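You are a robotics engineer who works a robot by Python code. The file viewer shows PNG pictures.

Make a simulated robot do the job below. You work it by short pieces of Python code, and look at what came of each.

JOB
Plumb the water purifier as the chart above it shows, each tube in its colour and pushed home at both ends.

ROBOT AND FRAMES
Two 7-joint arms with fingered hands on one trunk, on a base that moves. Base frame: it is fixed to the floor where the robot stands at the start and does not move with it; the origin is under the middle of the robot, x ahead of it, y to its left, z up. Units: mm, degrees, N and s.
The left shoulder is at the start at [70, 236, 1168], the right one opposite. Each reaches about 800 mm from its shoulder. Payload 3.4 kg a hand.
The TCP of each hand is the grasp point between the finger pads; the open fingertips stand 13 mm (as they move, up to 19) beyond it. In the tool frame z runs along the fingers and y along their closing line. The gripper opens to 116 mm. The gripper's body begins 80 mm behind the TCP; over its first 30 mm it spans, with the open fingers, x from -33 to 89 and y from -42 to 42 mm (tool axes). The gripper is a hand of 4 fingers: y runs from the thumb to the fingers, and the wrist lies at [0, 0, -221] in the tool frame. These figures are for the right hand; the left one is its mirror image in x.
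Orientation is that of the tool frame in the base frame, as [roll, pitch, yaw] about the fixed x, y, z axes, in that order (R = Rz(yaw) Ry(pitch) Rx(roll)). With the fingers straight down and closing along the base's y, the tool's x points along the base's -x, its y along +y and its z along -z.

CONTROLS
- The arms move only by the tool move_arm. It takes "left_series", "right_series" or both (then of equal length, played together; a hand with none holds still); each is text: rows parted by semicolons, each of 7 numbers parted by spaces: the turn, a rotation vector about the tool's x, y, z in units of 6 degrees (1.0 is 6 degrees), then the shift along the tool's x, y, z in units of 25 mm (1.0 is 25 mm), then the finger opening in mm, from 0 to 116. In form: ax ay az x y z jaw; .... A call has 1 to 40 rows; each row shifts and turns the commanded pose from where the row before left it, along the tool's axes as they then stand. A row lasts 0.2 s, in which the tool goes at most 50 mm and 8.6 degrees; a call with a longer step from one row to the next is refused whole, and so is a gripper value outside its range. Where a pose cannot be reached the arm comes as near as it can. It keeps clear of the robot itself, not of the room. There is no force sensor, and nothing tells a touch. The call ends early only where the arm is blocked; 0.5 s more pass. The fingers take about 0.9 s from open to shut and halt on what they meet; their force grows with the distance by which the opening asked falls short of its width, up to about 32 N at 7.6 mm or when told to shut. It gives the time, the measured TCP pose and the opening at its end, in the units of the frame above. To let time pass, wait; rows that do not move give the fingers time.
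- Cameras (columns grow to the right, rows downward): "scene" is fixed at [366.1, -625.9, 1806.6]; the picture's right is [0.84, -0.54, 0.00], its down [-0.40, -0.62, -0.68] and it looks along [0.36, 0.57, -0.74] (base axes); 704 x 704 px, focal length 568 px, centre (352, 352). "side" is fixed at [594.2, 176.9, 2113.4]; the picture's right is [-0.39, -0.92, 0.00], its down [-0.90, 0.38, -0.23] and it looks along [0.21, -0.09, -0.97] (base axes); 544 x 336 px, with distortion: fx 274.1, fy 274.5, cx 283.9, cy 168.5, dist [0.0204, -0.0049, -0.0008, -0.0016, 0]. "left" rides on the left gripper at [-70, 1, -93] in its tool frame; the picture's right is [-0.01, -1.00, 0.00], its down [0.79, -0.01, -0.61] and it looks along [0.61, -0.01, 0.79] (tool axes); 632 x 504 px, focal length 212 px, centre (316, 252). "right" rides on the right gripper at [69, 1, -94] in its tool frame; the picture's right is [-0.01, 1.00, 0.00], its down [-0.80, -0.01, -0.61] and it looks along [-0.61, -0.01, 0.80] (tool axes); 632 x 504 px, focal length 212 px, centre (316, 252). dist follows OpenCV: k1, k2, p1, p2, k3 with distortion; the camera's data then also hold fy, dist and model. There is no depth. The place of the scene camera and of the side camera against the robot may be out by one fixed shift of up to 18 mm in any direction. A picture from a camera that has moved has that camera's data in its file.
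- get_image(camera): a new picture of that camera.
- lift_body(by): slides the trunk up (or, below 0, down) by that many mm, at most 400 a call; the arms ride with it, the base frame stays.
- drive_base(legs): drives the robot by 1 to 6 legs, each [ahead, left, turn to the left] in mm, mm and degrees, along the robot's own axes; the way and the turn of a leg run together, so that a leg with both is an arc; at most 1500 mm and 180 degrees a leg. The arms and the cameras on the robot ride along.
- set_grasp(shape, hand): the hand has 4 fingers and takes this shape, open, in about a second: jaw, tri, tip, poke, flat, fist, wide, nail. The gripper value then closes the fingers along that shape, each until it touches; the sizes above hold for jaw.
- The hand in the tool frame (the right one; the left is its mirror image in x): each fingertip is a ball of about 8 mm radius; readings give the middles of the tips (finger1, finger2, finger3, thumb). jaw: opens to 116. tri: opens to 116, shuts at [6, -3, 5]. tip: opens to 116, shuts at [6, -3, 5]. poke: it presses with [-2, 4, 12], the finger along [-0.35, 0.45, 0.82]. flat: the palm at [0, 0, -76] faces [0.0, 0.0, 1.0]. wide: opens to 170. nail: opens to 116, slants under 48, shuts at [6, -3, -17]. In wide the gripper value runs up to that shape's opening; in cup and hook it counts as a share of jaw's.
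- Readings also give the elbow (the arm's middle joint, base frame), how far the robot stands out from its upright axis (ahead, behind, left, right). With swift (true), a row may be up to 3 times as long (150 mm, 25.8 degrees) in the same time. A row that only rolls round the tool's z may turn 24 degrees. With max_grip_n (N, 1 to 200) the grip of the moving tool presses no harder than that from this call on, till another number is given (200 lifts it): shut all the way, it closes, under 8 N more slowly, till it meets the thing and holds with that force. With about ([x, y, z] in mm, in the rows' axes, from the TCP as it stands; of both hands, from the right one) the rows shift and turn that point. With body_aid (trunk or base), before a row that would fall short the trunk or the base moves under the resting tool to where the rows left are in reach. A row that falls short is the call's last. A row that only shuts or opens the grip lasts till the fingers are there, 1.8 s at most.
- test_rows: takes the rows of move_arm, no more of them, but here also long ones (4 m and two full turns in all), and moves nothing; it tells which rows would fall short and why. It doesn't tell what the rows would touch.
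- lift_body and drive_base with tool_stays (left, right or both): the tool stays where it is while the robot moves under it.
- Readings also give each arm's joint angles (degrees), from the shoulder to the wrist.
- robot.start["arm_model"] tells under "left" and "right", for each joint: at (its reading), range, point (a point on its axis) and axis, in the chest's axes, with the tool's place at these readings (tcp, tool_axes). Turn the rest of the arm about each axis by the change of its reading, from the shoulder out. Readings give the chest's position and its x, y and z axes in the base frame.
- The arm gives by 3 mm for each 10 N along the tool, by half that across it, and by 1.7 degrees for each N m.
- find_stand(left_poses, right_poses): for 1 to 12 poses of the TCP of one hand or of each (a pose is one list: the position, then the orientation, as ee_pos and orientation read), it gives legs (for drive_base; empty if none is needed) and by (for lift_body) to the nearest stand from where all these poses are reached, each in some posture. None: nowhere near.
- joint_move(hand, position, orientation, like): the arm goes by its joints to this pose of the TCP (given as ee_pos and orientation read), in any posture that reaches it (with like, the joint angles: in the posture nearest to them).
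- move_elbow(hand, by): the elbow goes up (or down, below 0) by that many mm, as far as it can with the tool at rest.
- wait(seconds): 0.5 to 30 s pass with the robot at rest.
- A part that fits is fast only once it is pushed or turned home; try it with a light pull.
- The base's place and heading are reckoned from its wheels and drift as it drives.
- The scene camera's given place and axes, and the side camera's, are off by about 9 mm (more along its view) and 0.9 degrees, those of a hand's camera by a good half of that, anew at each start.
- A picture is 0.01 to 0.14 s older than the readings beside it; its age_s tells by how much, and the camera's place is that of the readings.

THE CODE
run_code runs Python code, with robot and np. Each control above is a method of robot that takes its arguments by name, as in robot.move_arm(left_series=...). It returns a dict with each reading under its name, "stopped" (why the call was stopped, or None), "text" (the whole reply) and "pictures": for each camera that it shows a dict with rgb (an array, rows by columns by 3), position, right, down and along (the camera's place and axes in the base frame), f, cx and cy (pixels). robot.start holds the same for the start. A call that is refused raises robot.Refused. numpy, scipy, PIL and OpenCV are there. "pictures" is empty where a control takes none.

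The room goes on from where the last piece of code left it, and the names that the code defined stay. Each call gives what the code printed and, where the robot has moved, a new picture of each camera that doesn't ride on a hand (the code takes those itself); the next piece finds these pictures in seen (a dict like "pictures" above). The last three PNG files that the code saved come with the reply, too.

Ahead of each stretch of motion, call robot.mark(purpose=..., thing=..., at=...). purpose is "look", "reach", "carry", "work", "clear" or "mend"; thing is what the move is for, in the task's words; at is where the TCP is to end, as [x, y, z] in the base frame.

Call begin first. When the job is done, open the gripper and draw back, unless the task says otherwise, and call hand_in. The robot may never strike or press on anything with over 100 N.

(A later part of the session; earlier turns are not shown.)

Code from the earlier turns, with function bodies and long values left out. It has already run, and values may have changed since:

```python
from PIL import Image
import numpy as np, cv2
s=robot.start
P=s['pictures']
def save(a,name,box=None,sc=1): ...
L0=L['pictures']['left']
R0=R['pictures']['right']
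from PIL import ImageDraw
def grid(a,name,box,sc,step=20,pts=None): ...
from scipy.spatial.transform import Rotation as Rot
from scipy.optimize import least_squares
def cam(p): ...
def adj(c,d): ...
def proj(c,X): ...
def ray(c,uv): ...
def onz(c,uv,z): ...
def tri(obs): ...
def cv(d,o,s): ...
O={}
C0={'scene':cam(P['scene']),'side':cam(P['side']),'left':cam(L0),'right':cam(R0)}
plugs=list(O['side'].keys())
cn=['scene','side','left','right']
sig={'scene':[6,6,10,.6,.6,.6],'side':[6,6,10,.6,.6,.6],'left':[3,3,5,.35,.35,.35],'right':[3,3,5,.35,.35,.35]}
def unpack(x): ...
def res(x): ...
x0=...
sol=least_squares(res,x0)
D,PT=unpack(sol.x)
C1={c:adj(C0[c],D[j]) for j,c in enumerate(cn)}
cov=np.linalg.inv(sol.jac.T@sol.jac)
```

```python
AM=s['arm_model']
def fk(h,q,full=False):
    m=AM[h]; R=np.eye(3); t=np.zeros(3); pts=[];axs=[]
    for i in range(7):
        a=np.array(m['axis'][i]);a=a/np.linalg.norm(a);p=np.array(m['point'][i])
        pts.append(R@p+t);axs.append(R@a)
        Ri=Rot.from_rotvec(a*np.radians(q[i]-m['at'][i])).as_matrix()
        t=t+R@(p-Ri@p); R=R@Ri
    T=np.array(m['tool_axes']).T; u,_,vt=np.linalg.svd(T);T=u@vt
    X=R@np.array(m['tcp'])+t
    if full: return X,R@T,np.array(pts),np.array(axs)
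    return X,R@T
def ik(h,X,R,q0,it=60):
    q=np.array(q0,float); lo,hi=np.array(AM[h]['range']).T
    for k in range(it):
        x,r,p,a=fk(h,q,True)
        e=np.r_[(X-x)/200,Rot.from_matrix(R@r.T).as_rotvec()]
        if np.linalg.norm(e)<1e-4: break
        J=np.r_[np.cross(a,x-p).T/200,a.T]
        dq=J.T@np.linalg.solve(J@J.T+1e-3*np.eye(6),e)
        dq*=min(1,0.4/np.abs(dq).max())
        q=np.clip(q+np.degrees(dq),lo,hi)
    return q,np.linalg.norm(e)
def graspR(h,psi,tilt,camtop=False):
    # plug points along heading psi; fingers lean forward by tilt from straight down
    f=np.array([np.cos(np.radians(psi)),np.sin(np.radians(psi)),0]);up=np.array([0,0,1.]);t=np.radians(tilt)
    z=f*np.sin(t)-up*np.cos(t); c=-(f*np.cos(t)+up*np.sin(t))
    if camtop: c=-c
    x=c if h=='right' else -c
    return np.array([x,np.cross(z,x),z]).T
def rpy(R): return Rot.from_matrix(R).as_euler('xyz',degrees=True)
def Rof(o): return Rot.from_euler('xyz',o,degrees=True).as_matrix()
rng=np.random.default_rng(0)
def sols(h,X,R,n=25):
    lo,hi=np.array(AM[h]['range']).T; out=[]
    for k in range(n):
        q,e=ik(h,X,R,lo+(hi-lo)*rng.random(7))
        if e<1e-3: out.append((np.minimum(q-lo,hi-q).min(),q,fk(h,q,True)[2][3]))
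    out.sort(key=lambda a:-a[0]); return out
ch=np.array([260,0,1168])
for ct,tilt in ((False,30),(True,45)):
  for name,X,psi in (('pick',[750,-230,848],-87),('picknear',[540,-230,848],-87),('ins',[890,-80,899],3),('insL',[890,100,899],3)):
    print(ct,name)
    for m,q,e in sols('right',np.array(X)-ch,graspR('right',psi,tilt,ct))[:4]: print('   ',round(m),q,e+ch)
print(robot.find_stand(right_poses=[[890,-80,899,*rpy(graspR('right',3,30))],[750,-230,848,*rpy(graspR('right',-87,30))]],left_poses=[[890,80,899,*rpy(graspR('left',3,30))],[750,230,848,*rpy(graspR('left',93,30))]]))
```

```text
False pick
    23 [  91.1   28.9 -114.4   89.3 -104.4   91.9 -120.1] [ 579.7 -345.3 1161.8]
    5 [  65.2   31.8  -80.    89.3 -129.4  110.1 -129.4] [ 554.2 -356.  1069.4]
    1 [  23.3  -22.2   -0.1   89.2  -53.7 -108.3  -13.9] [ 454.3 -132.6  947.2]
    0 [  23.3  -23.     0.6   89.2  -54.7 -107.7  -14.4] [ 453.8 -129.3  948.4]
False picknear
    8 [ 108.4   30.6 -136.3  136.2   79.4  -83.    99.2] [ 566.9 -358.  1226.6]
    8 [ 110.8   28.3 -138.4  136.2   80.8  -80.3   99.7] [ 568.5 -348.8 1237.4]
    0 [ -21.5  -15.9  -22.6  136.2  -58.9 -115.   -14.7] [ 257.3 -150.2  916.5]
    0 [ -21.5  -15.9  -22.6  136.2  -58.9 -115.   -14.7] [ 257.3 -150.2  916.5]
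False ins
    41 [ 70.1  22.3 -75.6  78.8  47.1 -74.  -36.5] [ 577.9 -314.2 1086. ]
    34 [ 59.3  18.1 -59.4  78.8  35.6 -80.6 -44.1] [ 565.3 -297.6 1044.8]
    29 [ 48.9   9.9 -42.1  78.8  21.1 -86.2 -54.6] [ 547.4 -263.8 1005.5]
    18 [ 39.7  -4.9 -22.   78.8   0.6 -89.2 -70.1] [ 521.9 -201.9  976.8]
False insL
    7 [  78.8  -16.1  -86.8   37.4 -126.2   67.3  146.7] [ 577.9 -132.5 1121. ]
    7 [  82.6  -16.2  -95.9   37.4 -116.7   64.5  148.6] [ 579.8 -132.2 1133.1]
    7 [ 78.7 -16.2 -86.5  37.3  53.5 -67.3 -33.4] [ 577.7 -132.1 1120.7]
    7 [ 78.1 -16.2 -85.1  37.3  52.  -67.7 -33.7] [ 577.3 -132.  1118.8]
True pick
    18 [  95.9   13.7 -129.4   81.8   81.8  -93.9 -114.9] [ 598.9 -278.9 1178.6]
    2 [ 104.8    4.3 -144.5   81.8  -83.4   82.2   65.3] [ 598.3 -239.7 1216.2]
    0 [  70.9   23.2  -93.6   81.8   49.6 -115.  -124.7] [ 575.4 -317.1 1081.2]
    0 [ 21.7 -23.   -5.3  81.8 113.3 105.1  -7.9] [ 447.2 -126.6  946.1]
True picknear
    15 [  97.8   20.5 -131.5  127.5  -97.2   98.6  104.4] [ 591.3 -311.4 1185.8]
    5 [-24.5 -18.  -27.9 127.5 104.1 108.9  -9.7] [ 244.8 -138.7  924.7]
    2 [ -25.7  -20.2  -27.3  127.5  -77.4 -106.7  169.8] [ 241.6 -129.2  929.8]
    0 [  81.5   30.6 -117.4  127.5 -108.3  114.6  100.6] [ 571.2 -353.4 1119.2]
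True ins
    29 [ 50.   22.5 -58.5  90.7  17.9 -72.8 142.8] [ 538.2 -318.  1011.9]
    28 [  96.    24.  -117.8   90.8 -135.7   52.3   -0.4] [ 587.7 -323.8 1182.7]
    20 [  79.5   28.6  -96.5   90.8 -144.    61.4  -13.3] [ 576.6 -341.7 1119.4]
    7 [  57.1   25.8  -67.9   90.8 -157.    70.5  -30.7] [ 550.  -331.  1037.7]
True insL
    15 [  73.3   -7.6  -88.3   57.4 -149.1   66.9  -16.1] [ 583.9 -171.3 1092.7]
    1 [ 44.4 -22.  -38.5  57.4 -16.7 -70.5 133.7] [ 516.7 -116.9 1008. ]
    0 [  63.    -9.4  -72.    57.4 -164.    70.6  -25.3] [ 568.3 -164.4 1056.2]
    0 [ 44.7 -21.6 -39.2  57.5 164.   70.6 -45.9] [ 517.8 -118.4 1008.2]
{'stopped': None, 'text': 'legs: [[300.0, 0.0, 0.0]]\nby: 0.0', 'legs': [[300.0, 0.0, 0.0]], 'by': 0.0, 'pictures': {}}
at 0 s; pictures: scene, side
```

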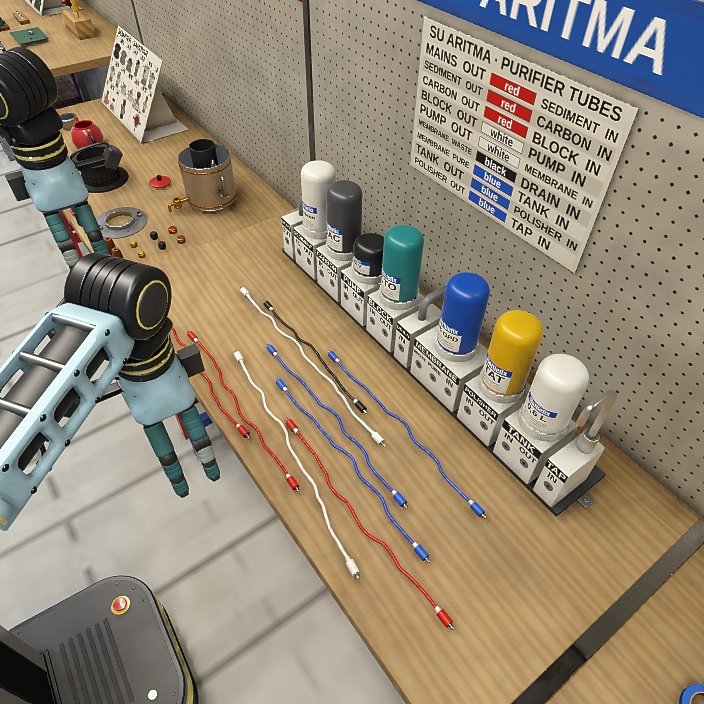

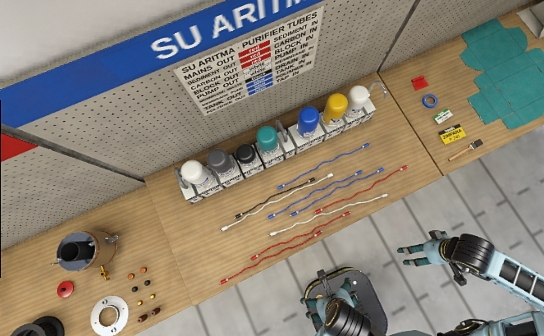

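```python
def toolpts(st,h,pts):
    return np.array(st[h+'_ee_pos'])+np.array(pts)@Rof(st[h+'_orientation']).T
pp=np.r_[toolpts(s,'right',s['right_fingertips']+[[69,1,-94],[0,0,-221],[0,0,-80],[0,0,-166],[-60,0,-140]]),toolpts(s,'left',s['left_fingertips']+[[-70,1,-93],[0,0,-221],[0,0,-80]])]
grid(seen['scene']['rgb'],'a.png',(0,30,260,540),2.6,pts=proj(C1['scene'],pp))
grid(seen['side']['rgb'],'b.png',(280,200,544,336),5,pts=proj(C1['side'],pp))
print(proj(C1['scene'],pp))
```

```text
[[141.3 411. ]
 [170.6 397.8]
 [213.5 476.2]
 [182.1 492.4]
 [ 89.5 418.2]
 [121.2 301.8]
 [158.9 398.2]
 [137.6 343.8]
 [201.  338.2]
 [ 81.3 225. ]
 [ 55.1 232.8]
 [ 80.  283.1]
 [108.  273.4]
 [108.8 176.6]
 [ 12.7  92.1]
 [ 58.7 200.8]]
at 0 s; pictures: a.png, b.png
```

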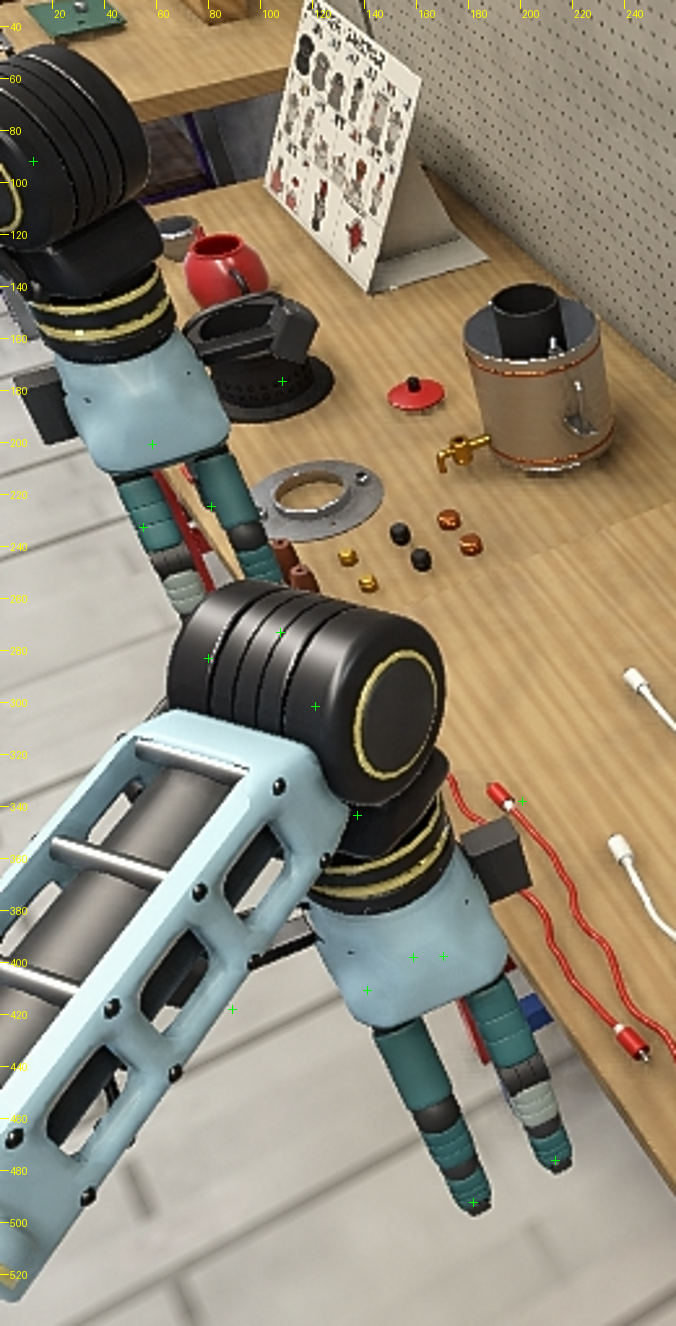

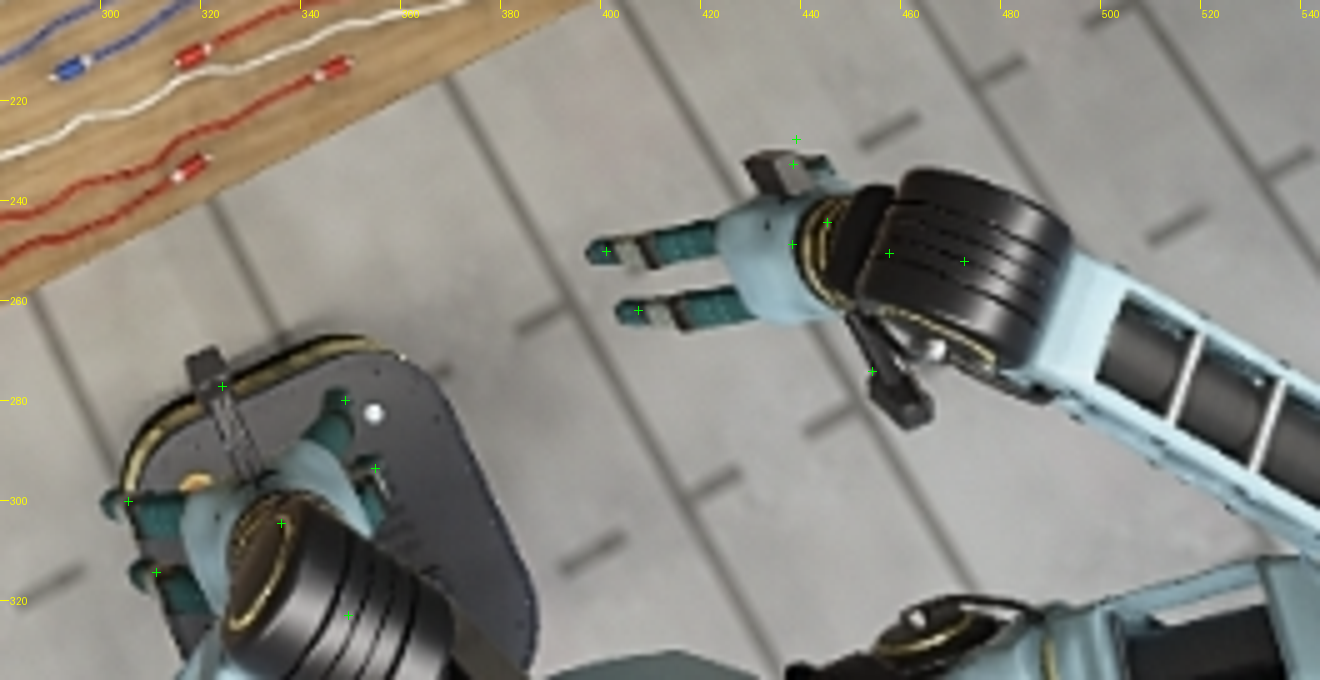

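```python
robot.mark(purpose='reach',thing='blue tube',at=[823,-350,850])
r=robot.set_grasp(shape='tip',hand='right')
print(r['text'])
im=robot.get_image(camera='right')['pictures']['right']
save(im['rgb'],'r.png',None,2)
```

```text
t: 0.9
left_ee_pos: [391.8, 124.8, 1301.3]
left_orientation: [180.0, -0.1, -180.0]
left_width: 115.8
left_shape: jaw
left_fingertips: [[-19.1, 66.4, 4.8], [18.8, 66.8, 4.7], [18.9, -65.4, 5.1], [-18.8, -65.8, 4.7]]
left_joint angles: [144.9, 26.8, -100.2, 76.2, -44.3, 115.3, -34.4]
left_elbow: [224.3, 335.6, 1374.8]
right_ee_pos: [392.2, -202.2, 1236.4]
right_orientation: [179.9, 0.0, 179.9]
right_width: 116.0
right_shape: tip
right_fingertips: [[19.4, 65.5, 4.6], [-18.6, 66.3, 5.4], [-18.9, -65.8, 5.7], [18.7, -66.4, 5.0]]
right_joint angles: [-12.5, 146.5, 42.0, 95.1, -33.3, 97.0, 127.7]
right_elbow: [141.3, -371.1, 1398.2]
trunk travel left (down, up): [-675.0, 265.0]
robot x, y, heading: [-0.7, -0.1, 0.2]
stands out: [487.0, 263.0, 404.0, 449.0]
chest position: [2.6, -1.2, 1168.7]
chest axes: [[1.0, 0.0, -0.0021], [0.0, 1.0, 0.0003], [0.0021, -0.0003, 1.0]]
at 1 s; pictures: scene, side, r.png
```

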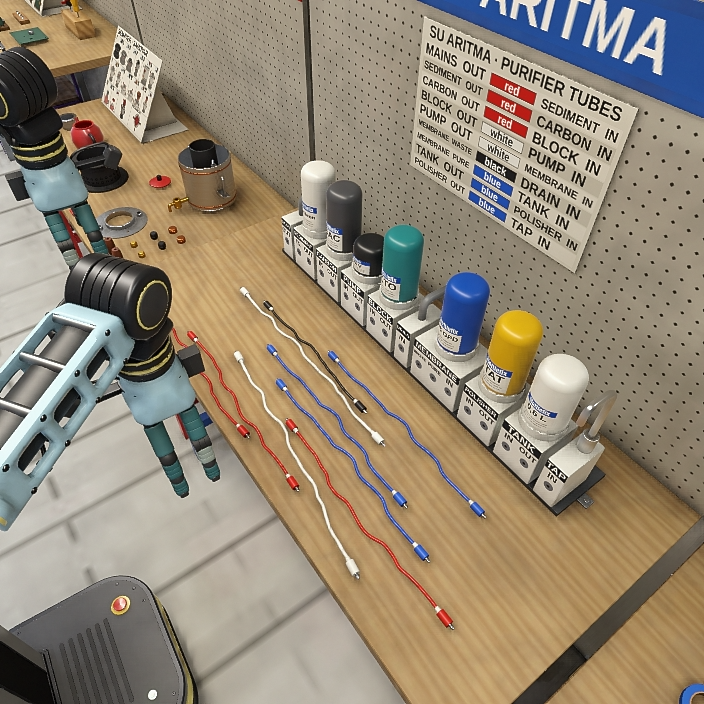

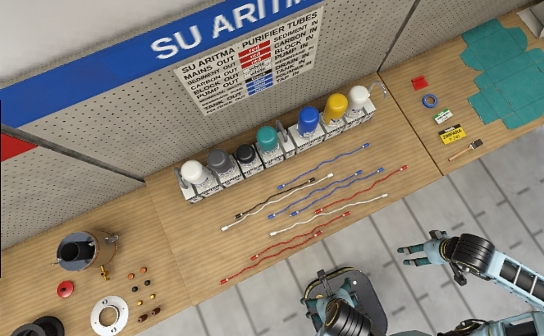

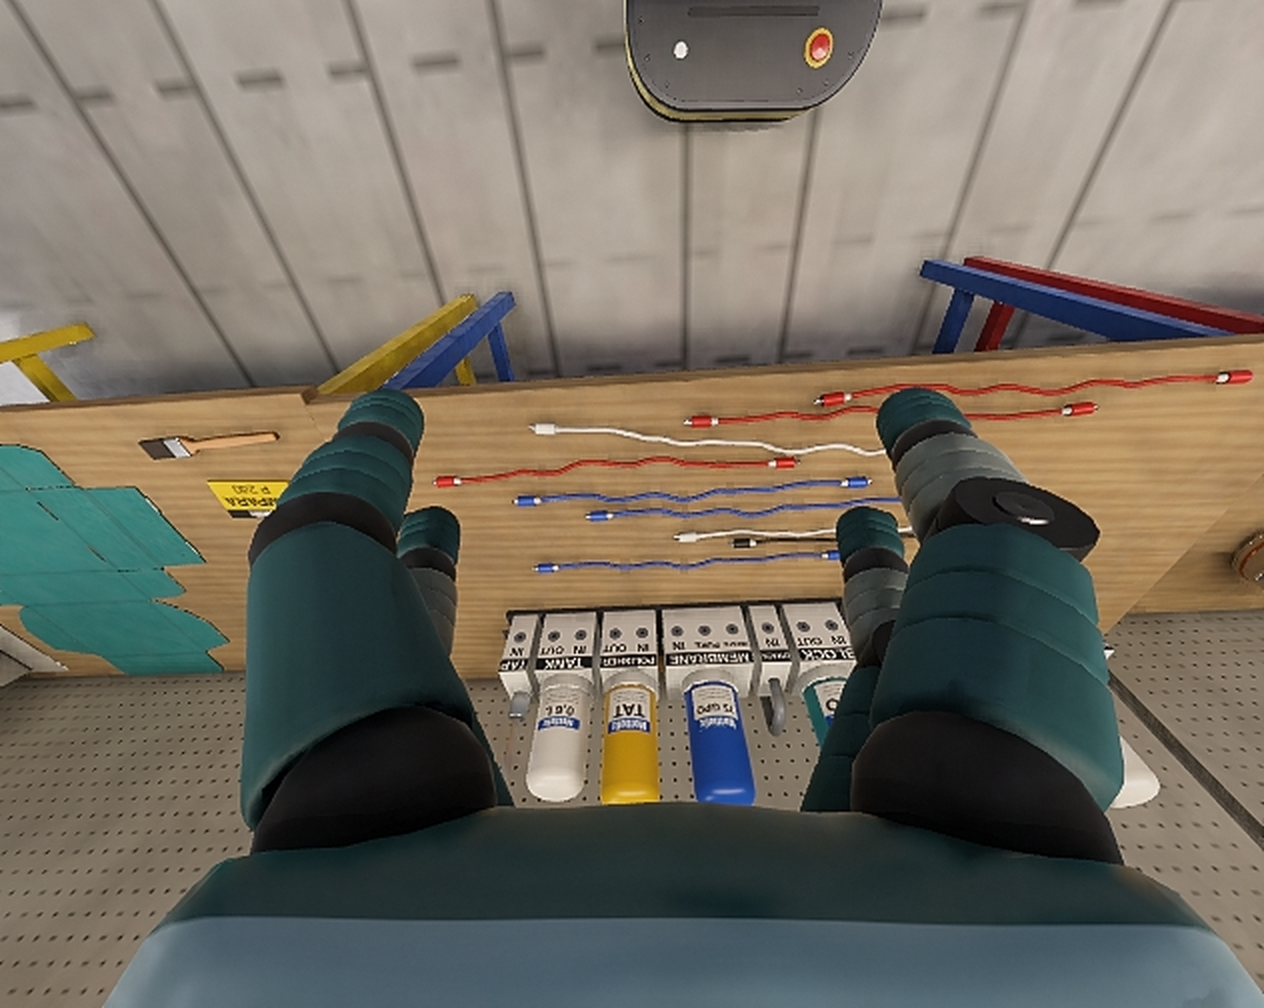

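```python
r=robot.move_arm(right_series='0 0 0 0 0 0 34')
print(r['right_width'],r['right_fingertips'],r['pictures'].keys())
im=robot.get_image(camera='right')['pictures']['right']
save(im['rgb'],'r.png',None,2)
```

```text
32.1 [[19.2, 24.9, 5.6], [-20.1, 25.4, 5.2], [-19.0, -24.7, 5.0], [18.2, -25.1, 4.5]] dict_keys([])
at 4 s; pictures: scene, side, r.png
```

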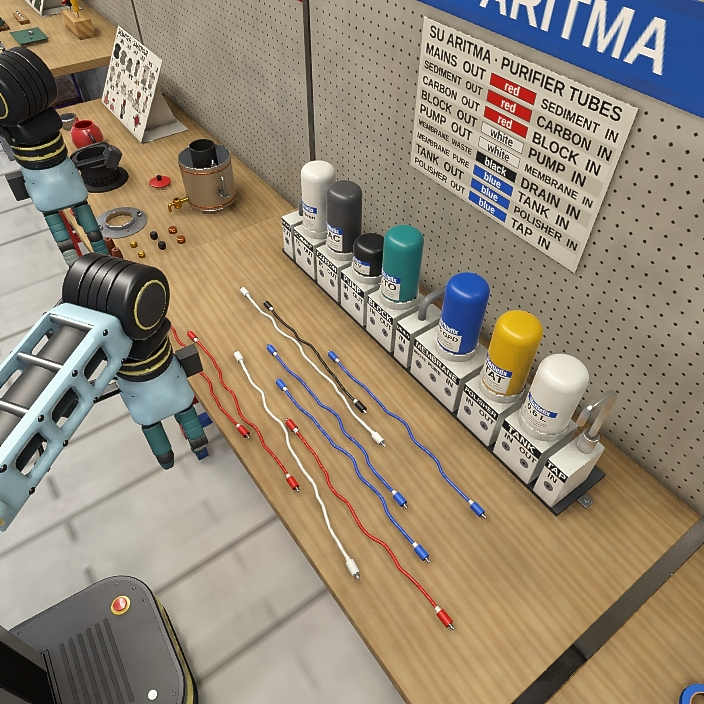

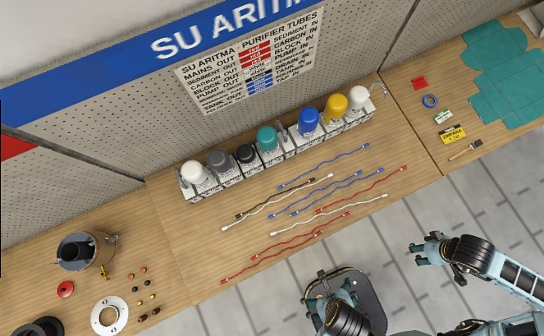

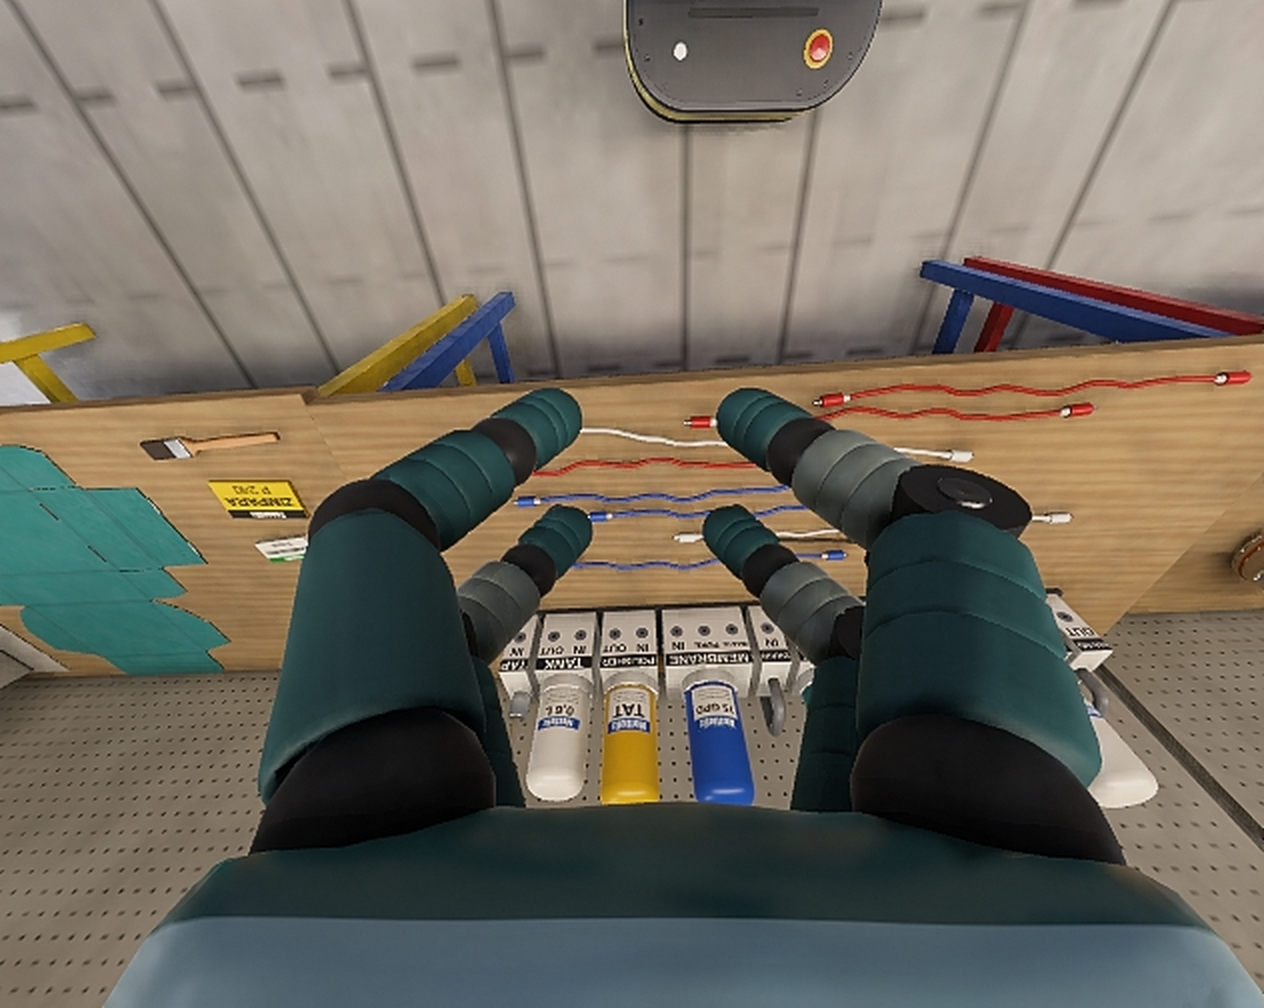

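```python
nrm=np.array([1,0.0564,0]);nrm/=np.linalg.norm(nrm); lat=np.array([-nrm[1],nrm[0],0])
S0=PT['s9']
def onplane(c,uv,p0,n):
    d=ray(c,uv); return c['p']+d*((p0-c['p'])@n)/(d@n)
def loc(X): return np.array([(X-S0)@nrm,(X-S0)@lat,X[2]-S0[2]])
def wor(a): a=np.asarray(a,float); return S0+a[...,:1]*nrm+a[...,1:2]*lat+a[...,2:3]*np.array([0,0,1.])
cs=C1['scene']
f=lambda p: np.array([270,140])+np.array(p)/3.2
for n,p in dict(tapTL=(893,1022),tapTR=(950,1080),tapBR=(903,1172),memTL=(467,640),memTR=(608,768),memBR=(586,868)).items(): print(n,loc(onplane(cs,f(p),S0,nrm)))
top=loc(onplane(cs,f((950,1080)),S0,nrm))[2]
print('tap back',loc(onz(cs,f((1070,980)),S0[2]+top)))
grid(P['scene']['rgb'],'a.png',(400,260,620,520),5)
grid(R0['rgb'],'b.png',(240,295,420,410),7)
grid(seen['scene']['rgb'],'c.png',(60,240,240,480),5)
```

```text
tapTL [   0.  -391.2   62.7]
tapTR [  -0.  -431.4   58.4]
tapBR [   0.  -434.3  -40. ]
memTL [  0.  -40.5  59.6]
memTR [   0.  -171.    59.6]
memBR [   0.  -172.8  -39.9]
tap back [ 103.5 -429.6   58.4]
at 4 s; pictures: a.png, b.png, c.png
```

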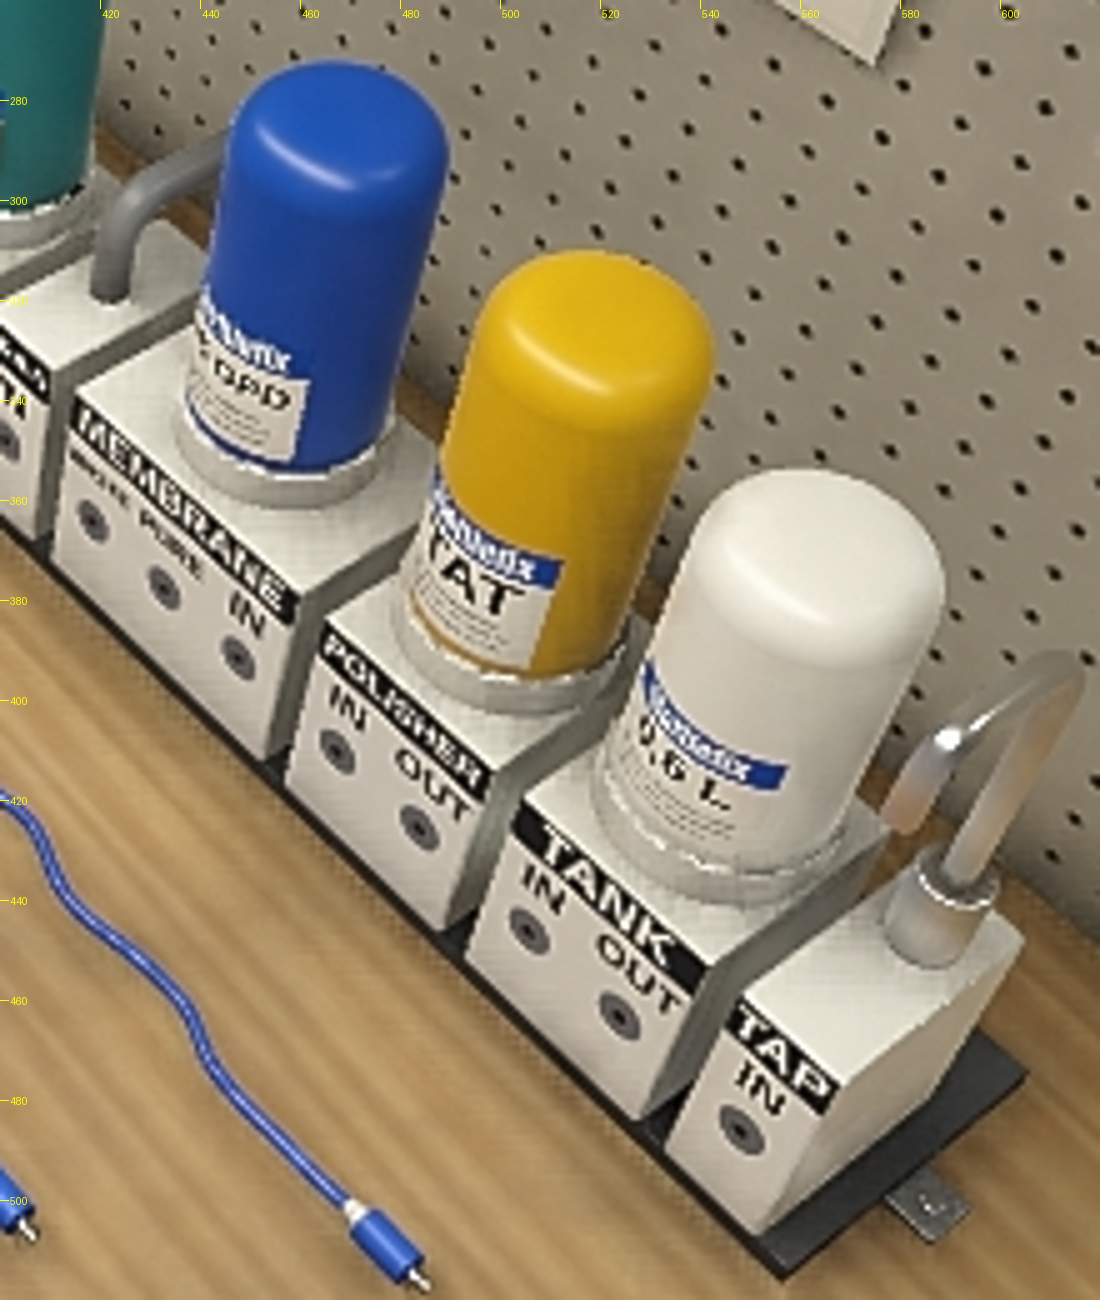

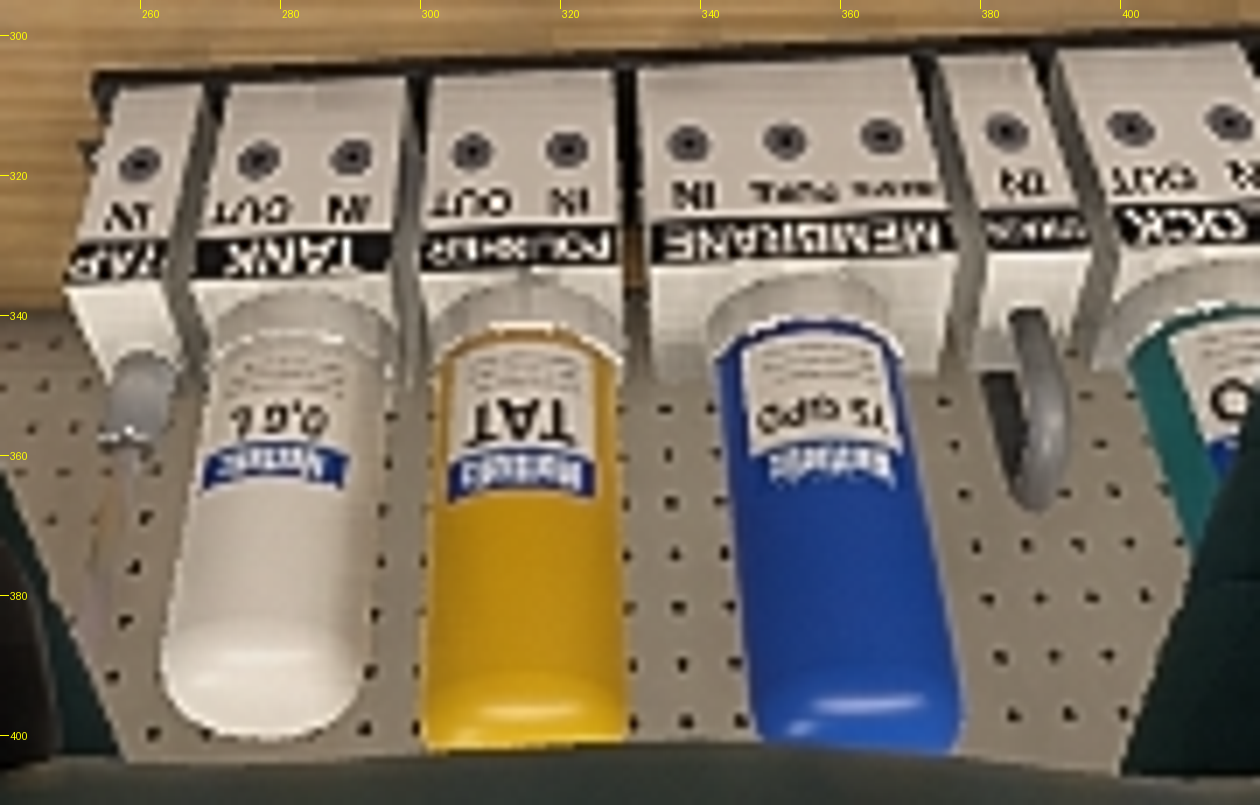

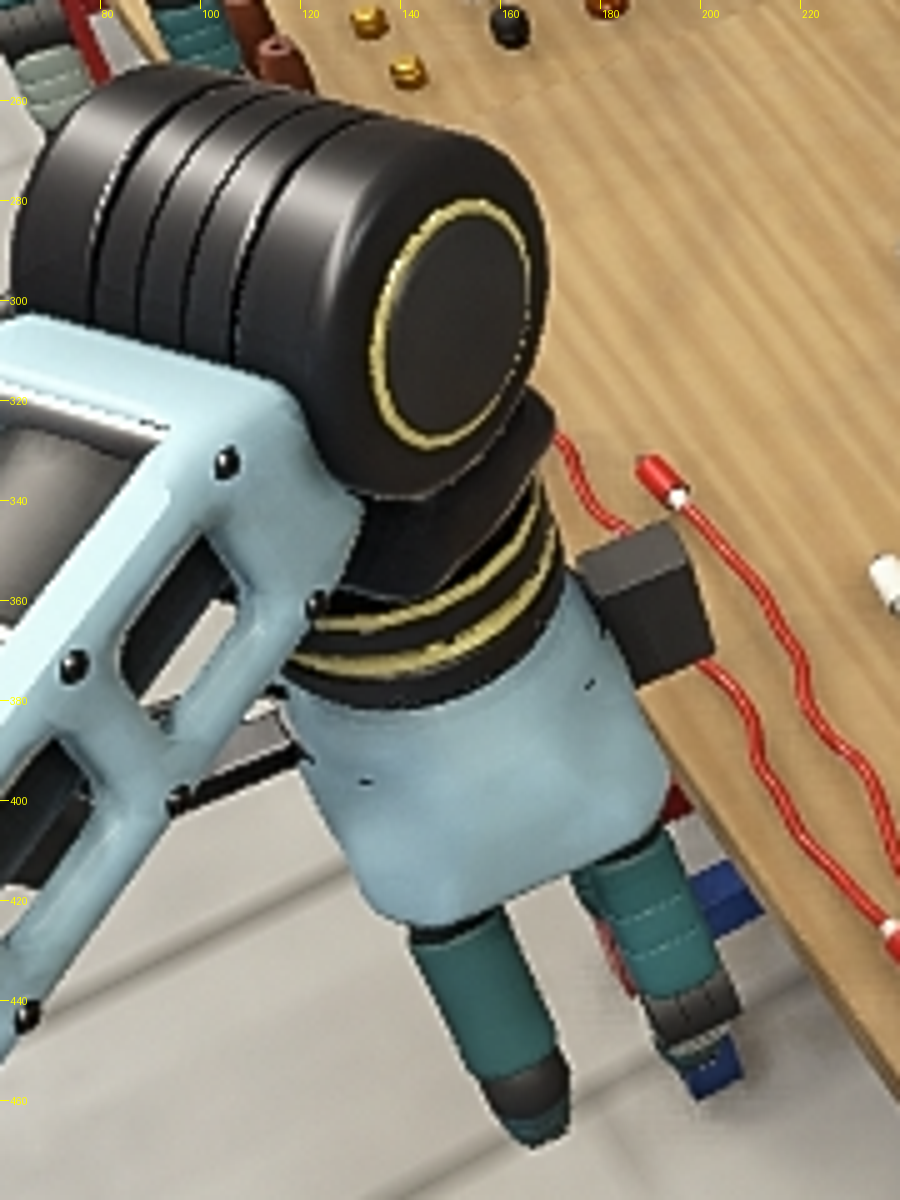

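```python
# filter fit: silhouette edge pixels, distance of ray to vertical axis = radius
cr=C1['right']
fs=lambda p: np.array([400,260])+np.array(p)/5.
fr=lambda p: np.array([240,295])+np.array(p)/7.
def fitcyl(ob):
    def r(x):
        o=[]
        for c,u in ob:
            d=ray(c,u); n2=np.array([-d[1],d[0]]);n2/=np.linalg.norm(n2); o.append(abs((x[:2]-c['p'][:2])@n2)-x[2])
        return o
    x=least_squares(r,[970,-150,35]);return x
for name,ob,y0 in (('blue',[(cs,fs((225,165))),(cs,fs((203,290))),(cs,fs((446,180))),(cs,fs((395,400))),(cr,fr((725,450))),(cr,fr((748,690))),(cr,fr((918,450))),(cr,fr((955,690)))],-90),
                ('yel',[(cs,fs((475,340))),(cs,fs((440,460))),(cs,fs((710,380))),(cs,fs((640,580))),(cr,fr((432,420))),(cr,fr((423,690))),(cr,fr((620,420))),(cr,fr((628,690)))],-215)):
    def r(x):
        o=[]
        for c,u in ob:
            d=ray(c,u); n2=np.array([-d[1],d[0]]);n2/=np.linalg.norm(n2); o.append(abs((x[:2]-c['p'][:2])@n2)-x[2])
        return o
    x=least_squares(r,[975,y0,35]); print(name,loc(np.r_[x.x[:2],900]),x.x[2],x.fun)
    for z in (1100,1120,1140): print(z,(proj(cs,np.r_[x.x[:2],z])-[400,260])*5)
# plug b3R
for n,p in dict(collar0=(348,1205),body0=(364,1221),body1=(412,1274),tip=(430,1290),sideA=(374,1260),sideB=(402,1235)).items(): print(n,onz(cs,fs(p),847.8))
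for n,p in dict(a=(717,1113),b=(765,1150)).items(): print(n,loc(onplane(cs,fs(p),S0,nrm)))
# hand box
Rr=Rof(r_['right_orientation']) if 'r_' in globals() else Rof(s['right_orientation']); Pr=np.array(s['right_ee_pos'])
fh=lambda p: np.array([60,240])+np.array(p)/5.
for y in (-10,-15):
  for p in ((668,519),(690,567),(716,654),(640,686),(600,598)):
    X=onplane(cs,fh(p),Pr+Rr@np.array([0,y,0]),Rr[:,1]); print(y,p,(X-Pr)@Rr)
```

```text
blue [  52.7 -102.7    0.7] 39.91324578073747 [ 0.5  0.3 -0.7  1.5 -0.6 -0.1  1.8 -2.5]
1100 [334.9 177.2]
1120 [343.9 136.3]
1140 [353.2  94.2]
yel [  52.1 -227.7    0.7] 39.986509698822324 [-0.5 -0.2 -1.2  0.6  1.4 -0.8  1.2 -0.5]
1100 [586.4 376.2]
1120 [599.9 335.5]
1140 [613.7 293.6]
collar0 [ 822.4 -330.6  847.8]
body0 [ 823.1 -338.7  847.8]
body1 [ 823.9 -364.   847.8]
tip [ 825.2 -372.2  847.8]
sideA [ 815.9 -352.4  847.8]
sideB [ 831.2 -350.5  847.8]
a [  -0.  -401.    -2.8]
b [   0.  -421.7    1.1]
-10 (668, 519) [ -49.2  -10.  -146.9]
-10 (690, 567) [ -50.8  -10.  -131.4]
-10 (716, 654) [ -51.1  -10.  -103.4]
-10 (640, 686) [ -34.   -10.  -103.7]
-10 (600, 598) [ -31.7  -10.  -133.3]
-15 (668, 519) [ -48.1  -15.  -152. ]
-15 (690, 567) [ -49.8  -15.  -136.7]
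-15 (716, 654) [ -50.1  -15.  -109. ]
-15 (640, 686) [ -33.2  -15.  -109.3]
-15 (600, 598) [ -30.9  -15.  -138.6]
at 4 s; pictures: none, as the robot has not moved
```

```python
for p in ((922,268),(967,260),(505,297),(470,297),(957,290),(500,325)): print(p,onz(C1['right'],np.array(p)/2,30))
for p in ((700,122),(630,60),(875,50)): print('base',onz(C1['right'],np.array(p)/2,180))
for p in ((310,405),(1260,345)): print('edge',onz(C1['right'],np.array(p)/2,840))
TILT=4
def pinch_off(h): return np.array([-19. if h=='right' else 19.,0,5])
def tcp_for(h,pin,psi,tilt=TILT):
    R=graspR(h,psi,tilt); return np.array(pin,float)-R@pinch_off(h),R
for h,sg in (('right',-1),('left',1)):
  for name,X,psi in (('pick',[480,sg*230,851],sg*90),('picknear',[280,sg*230,851],sg*90),('ins',[560,sg*80,899],0),('insc',[560,0,899],0)):
    T,R=tcp_for(h,X,psi); print(h,name)
    for m,q,e in sols(h,T-[0,0,1168],R,30)[:6]: print('   ',round(m),q,e+[0,0,1168])
```

```text
(922, 268) [525.6 576.3  30. ]
(967, 260) [507.9 689.   30. ]
(505, 297) [ 585.4 -564.5   30. ]
(470, 297) [ 584.4 -662.8   30. ]
(957, 290) [580.8 695.4  30. ]
(500, 325) [ 660.  -593.5   30. ]
base [236.6 -66.9 180. ]
base [ 147.6 -207.   180. ]
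base [139.4 252.3 180. ]
edge [ 543.7 -603.4  840. ]
edge [482.9 500.7 840. ]
right pick
    27 [ 100.2   41.7 -119.8   97.3   92.7  -69.7   53.4] [ 287.2 -399.3 1194. ]
    24 [ 102.9   40.5 -123.4   97.3  -85.1   67.5 -126.7] [ 288.8 -395.3 1203.5]
    18 [ 58.7  43.4 -66.3  97.3  65.5 -96.8  48.2] [ 258.9 -404.7 1066. ]
right picknear
    0 [  10.9   53.5  -34.2  143.8   50.8 -111.1   61.9] [ 124.2 -446.1 1000.4]
    0 [ 57.6  68.6 -81.3 143.8  64.8 -90.5  75. ] [ 176.3 -480.3 1104.8]
    0 [ 49.2  67.9 -72.8 143.8  63.4 -93.2  73.7] [ 170.1 -479.  1091.2]
    0 [-55.6 129.   31.5 143.8  77.7 -59.4  85.7] [ 232.8 -438.8 1252.5]
    0 [-51.8 133.4  27.7 143.8  79.3 -54.9  86.8] [ 238.3 -425.4 1270.8]
    0 [  95.1   66.  -119.   143.8 -109.4   78.2 -100. ] [ 202.2 -475.6 1166.8]
right ins
    32 [ 85.8  22.3 -92.2  77.7  83.8 -83.3 -34.1] [ 330.7 -313.1 1148.4]
    30 [ 83.5  22.3 -88.8  77.7  81.2 -85.2 -34.4] [ 329.8 -313.1 1139.4]
    26 [  78.9   22.   -82.2   77.7 -104.    89.   144.9] [ 327.6 -312.  1121.8]
    14 [  64.8   17.6  -61.3   77.7   58.5 -100.7  -40. ] [ 316.4 -294.5 1067.2]
    13 [  63.9   17.1  -59.8   77.7   57.  -101.5  -40.6] [ 315.3 -292.4 1063.4]
    5 [  53.3    8.7  -42.    77.7   38.4 -110.4  -49. ] [ 299.6 -258.  1022.5]
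right insc
    30 [ 84.7   7.3 -90.7  65.3  82.5 -84.5 -31.6] [ 341.3 -242.  1143.3]
    16 [ 68.3   3.6 -64.3  65.3  56.6 -98.8 -36.9] [ 327.4 -227.3 1078.9]
    14 [ 110.    -3.1 -133.1   65.3  127.6  -60.6  -38.3] [ 329.6 -200.2 1243.7]
    8 [  57.4   -4.2  -44.7   65.3   34.1 -107.4  -45.6] [ 307.4 -195.9 1040. ]
    7 [  56.    -5.7  -41.8   65.3   30.5 -108.4  -47.2] [ 303.9 -189.9 1035.5]
    6 [  55.6   -6.1  -41.    65.3   29.4 -108.7  -47.7] [ 302.9 -188.1 1034.3]
left pick
    33 [  82.6   45.9  -96.8   97.3  -99.2   81.9 -127.2] [ 276.   413.2 1138. ]
    27 [ 100.3   41.7 -119.9   97.3  -87.3   69.7 -126.5] [ 287.3  399.6 1194.2]
    23 [ 66.5  45.2 -76.3  97.3  70.9 -91.9  50.3] [ 265.1  411.  1090. ]
    8 [  44.9   36.4  -47.3   97.3   52.9 -106.8   42.3] [ 245.9  381.6 1017.4]
left picknear
    0 [-45.9 143.1  21.7 143.8 -97.4  45.3 -91.1] [ 247.4  392.2 1306. ]
    0 [  24.9   62.   -48.4  143.8 -122.4  102.7 -111.6] [ 147.1  467.7 1042.5]
    0 [  23.5   61.4  -47.   143.8 -122.9  103.4 -112.1] [ 145.3  466.4 1038.9]
    0 [  18.9   59.1  -42.3  143.8 -124.8  105.9 -113.8] [ 138.8  461.  1026.4]
    0 [  10.4   53.   -33.8  143.8 -129.5  111.6 -118.3] [123.4 445.2 998.1]
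    0 [ 70.5  68.7 -94.2 143.8  66.8 -86.7  76.9] [ 185.5  480.9 1124.4]
left ins
    26 [ 85.4  22.3 -91.5  77.7 -96.7  83.7 145.9] [ 330.6  313.5 1146.7]
    26 [ 91.   21.8 -99.8  77.7 -90.3  78.9 146.2] [ 332.1  311.5 1168.7]
    25 [ 78.3  21.8 -81.3  77.7  75.3 -89.6 -35.2] [ 327.4  311.8 1119.4]
    16 [ 67.1  18.6 -64.7  77.7  61.5 -98.9 -38.9] [ 318.8  299.1 1075.8]
    13 [  63.3   16.7  -58.9   77.7 -123.8  102.   139.1] [ 314.8  291.6 1061.2]
    13 [  62.9   16.5  -58.3   77.7 -124.4  102.3  138.9] [ 314.3  290.6 1059.6]
left insc
    29 [  94.2    5.9 -105.7   65.2   97.   -76.   -31.5] [ 342.2  236.8 1181.2]
    28 [  96.4    5.1 -109.3   65.2  100.6  -73.9  -31.9] [ 341.6  234.  1190.2]
    28 [  96.5    5.1 -109.5   65.2  100.8  -73.8  -31.9] [ 341.6  233.9 1190.5]
    28 [  97.1    4.9 -110.4   65.2  101.7  -73.3  -32. ] [ 341.4  233.1 1192.7]
    25 [ 102.7    2.3 -119.9   65.2  -68.2   67.8  146.3] [ 338.1  222.5 1215.4]
    21 [ 106.3   -0.1 -126.2   65.2  -61.    64.3  144.5] [ 334.6  213.  1229.5]
at 4 s; pictures: none, as the robot has not moved
```

```python
def topview(c,rgb,name,xr,yr,z,sc=1.3,step=50):
    ys=np.arange(yr[1],yr[0],-1/sc);xs=np.arange(xr[1],xr[0],-1/sc)
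    Y,X=np.meshgrid(ys,xs); W=np.stack([X,Y,np.full_like(X,z)],-1)
    uv=proj(c,W)-0.5; uv[((W-c['p'])@c['R'][:,2])<5]=-10
    o=cv2.remap(rgb,uv[...,0].astype(np.float32),uv[...,1].astype(np.float32),cv2.INTER_CUBIC)
    if name:
        im=Image.fromarray(o);d=ImageDraw.Draw(im)
        for y in range(int(np.ceil(yr[0]/step))*step,int(yr[1]),step):
            u=(yr[1]-y)*sc;d.line([u,0,u,8],fill=(255,255,0));d.text((u+2,8),str(y),fill=(255,255,0))
        for x in range(int(np.ceil(xr[0]/step))*step,int(xr[1]),step):
            v=(xr[1]-x)*sc;d.line([0,v,8,v],fill=(255,255,0));d.text((10,v-5),str(x),fill=(255,255,0))
        im.save(name)
    return o
topview(cs,P['scene']['rgb'],'a.png',(470,960),(-520,540),845,1.4)
```

```text
at 4 s; pictures: a.png
```

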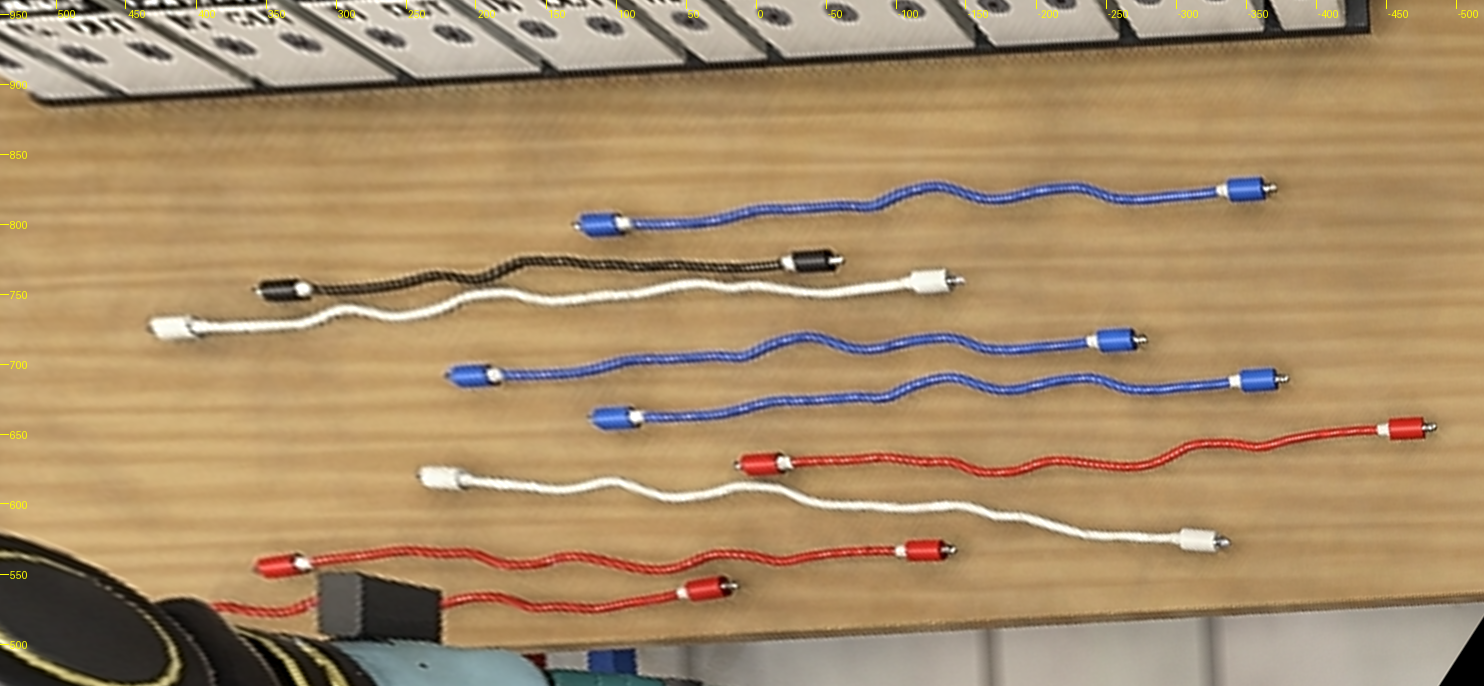

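```python
base=np.array([340,-200,0.])
tg={}
for h,n,psi in (('left','b3L',92),('right','b3R',-88)):
    T,R=tcp_for(h,np.r_[PT[n][:2],945]-base,psi)
    ss=sols(h,T-[0,0,1168],R,40)
    ss=[a for a in ss if a[1][5]<0 and a[1][4]>0]
    print(h,T,rpy(R)); 
    for m,q,e in ss[:4]: print('   ',round(m),q,e+[0,0,1168])
    tg[h]=(T,R,ss[0][1])
robot.mark(purpose='reach',thing='blue tube',at=list(tg['right'][0]))
try:
    r=robot.joint_move(hand='right',position=list(tg['right'][0]),orientation=list(rpy(tg['right'][1])),like=list(tg['right'][2]))
    print(r['text'])
except robot.Refused as e: print('refused',e)
```

```text
left [459.7 292.1 948.7] [180.  -4.  92.]
    19 [ 82.5  61.9 -80.9 105.8  84.5 -96.2  45.2] [ 220.6  464.4 1152.9]
    16 [-49.8 128.6  39.7 105.8 106.7 -71.4  42.8] [ 222.8  438.8 1270.8]
    11 [-42.7 135.6  28.7 105.8 114.4 -64.1  39.9] [ 224.8  418.  1302. ]
    10 [  63.3   58.2  -57.5  105.8   76.2 -105.4   43.7] [ 221.6  456.2 1108.4]
right [ 482.9 -131.   948.7] [180.   4.  92.]
    2 [  65.6   28.5  -59.1   95.2   66.9 -112.6   54.4] [ 303.4 -344.7 1078.3]
    0 [  62.9   26.9  -55.4   95.2   63.8 -115.    53.2] [ 301.7 -338.8 1067.5]
    0 [  62.9   27.   -55.5   95.2   63.8 -115.    53.2] [ 301.7 -338.8 1067.5]
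t: 7.7
left_ee_pos: [392.4, 125.0, 1300.8]
left_orientation: [180.0, -0.1, -180.0]
left_width: 115.8
left_shape: jaw
left_fingertips: [[-19.1, 66.4, 4.8], [18.8, 66.8, 4.7], [18.9, -65.4, 5.1], [-18.8, -65.8, 4.7]]
left_joint angles: [144.7, 26.8, -99.8, 76.2, -44.5, 115.4, -34.2]
left_elbow: [222.2, 332.4, 1375.2]
right_ee_pos: [483.3, -130.3, 949.2]
right_orientation: [-180.0, 4.2, 92.2]
right_width: 32.1
right_shape: tip
right_fingertips: [[19.2, 24.9, 5.6], [-20.1, 25.4, 5.2], [-19.0, -24.7, 5.0], [18.2, -25.1, 4.5]]
right_joint angles: [67.9, 30.2, -61.9, 96.9, 69.7, -111.2, 56.2]
right_elbow: [306.1, -350.8, 1085.9]
trunk travel left (down, up): [-675.0, 265.0]
robot x, y, heading: [-0.7, -0.1, 0.2]
stands out: [544.0, 263.0, 405.0, 425.0]
chest position: [3.1, 1.1, 1167.7]
chest axes: [[1.0, 0.0, -0.0029], [0.0, 1.0, 0.0], [0.0029, 0.0, 1.0]]
at 8 s; pictures: scene, side
```

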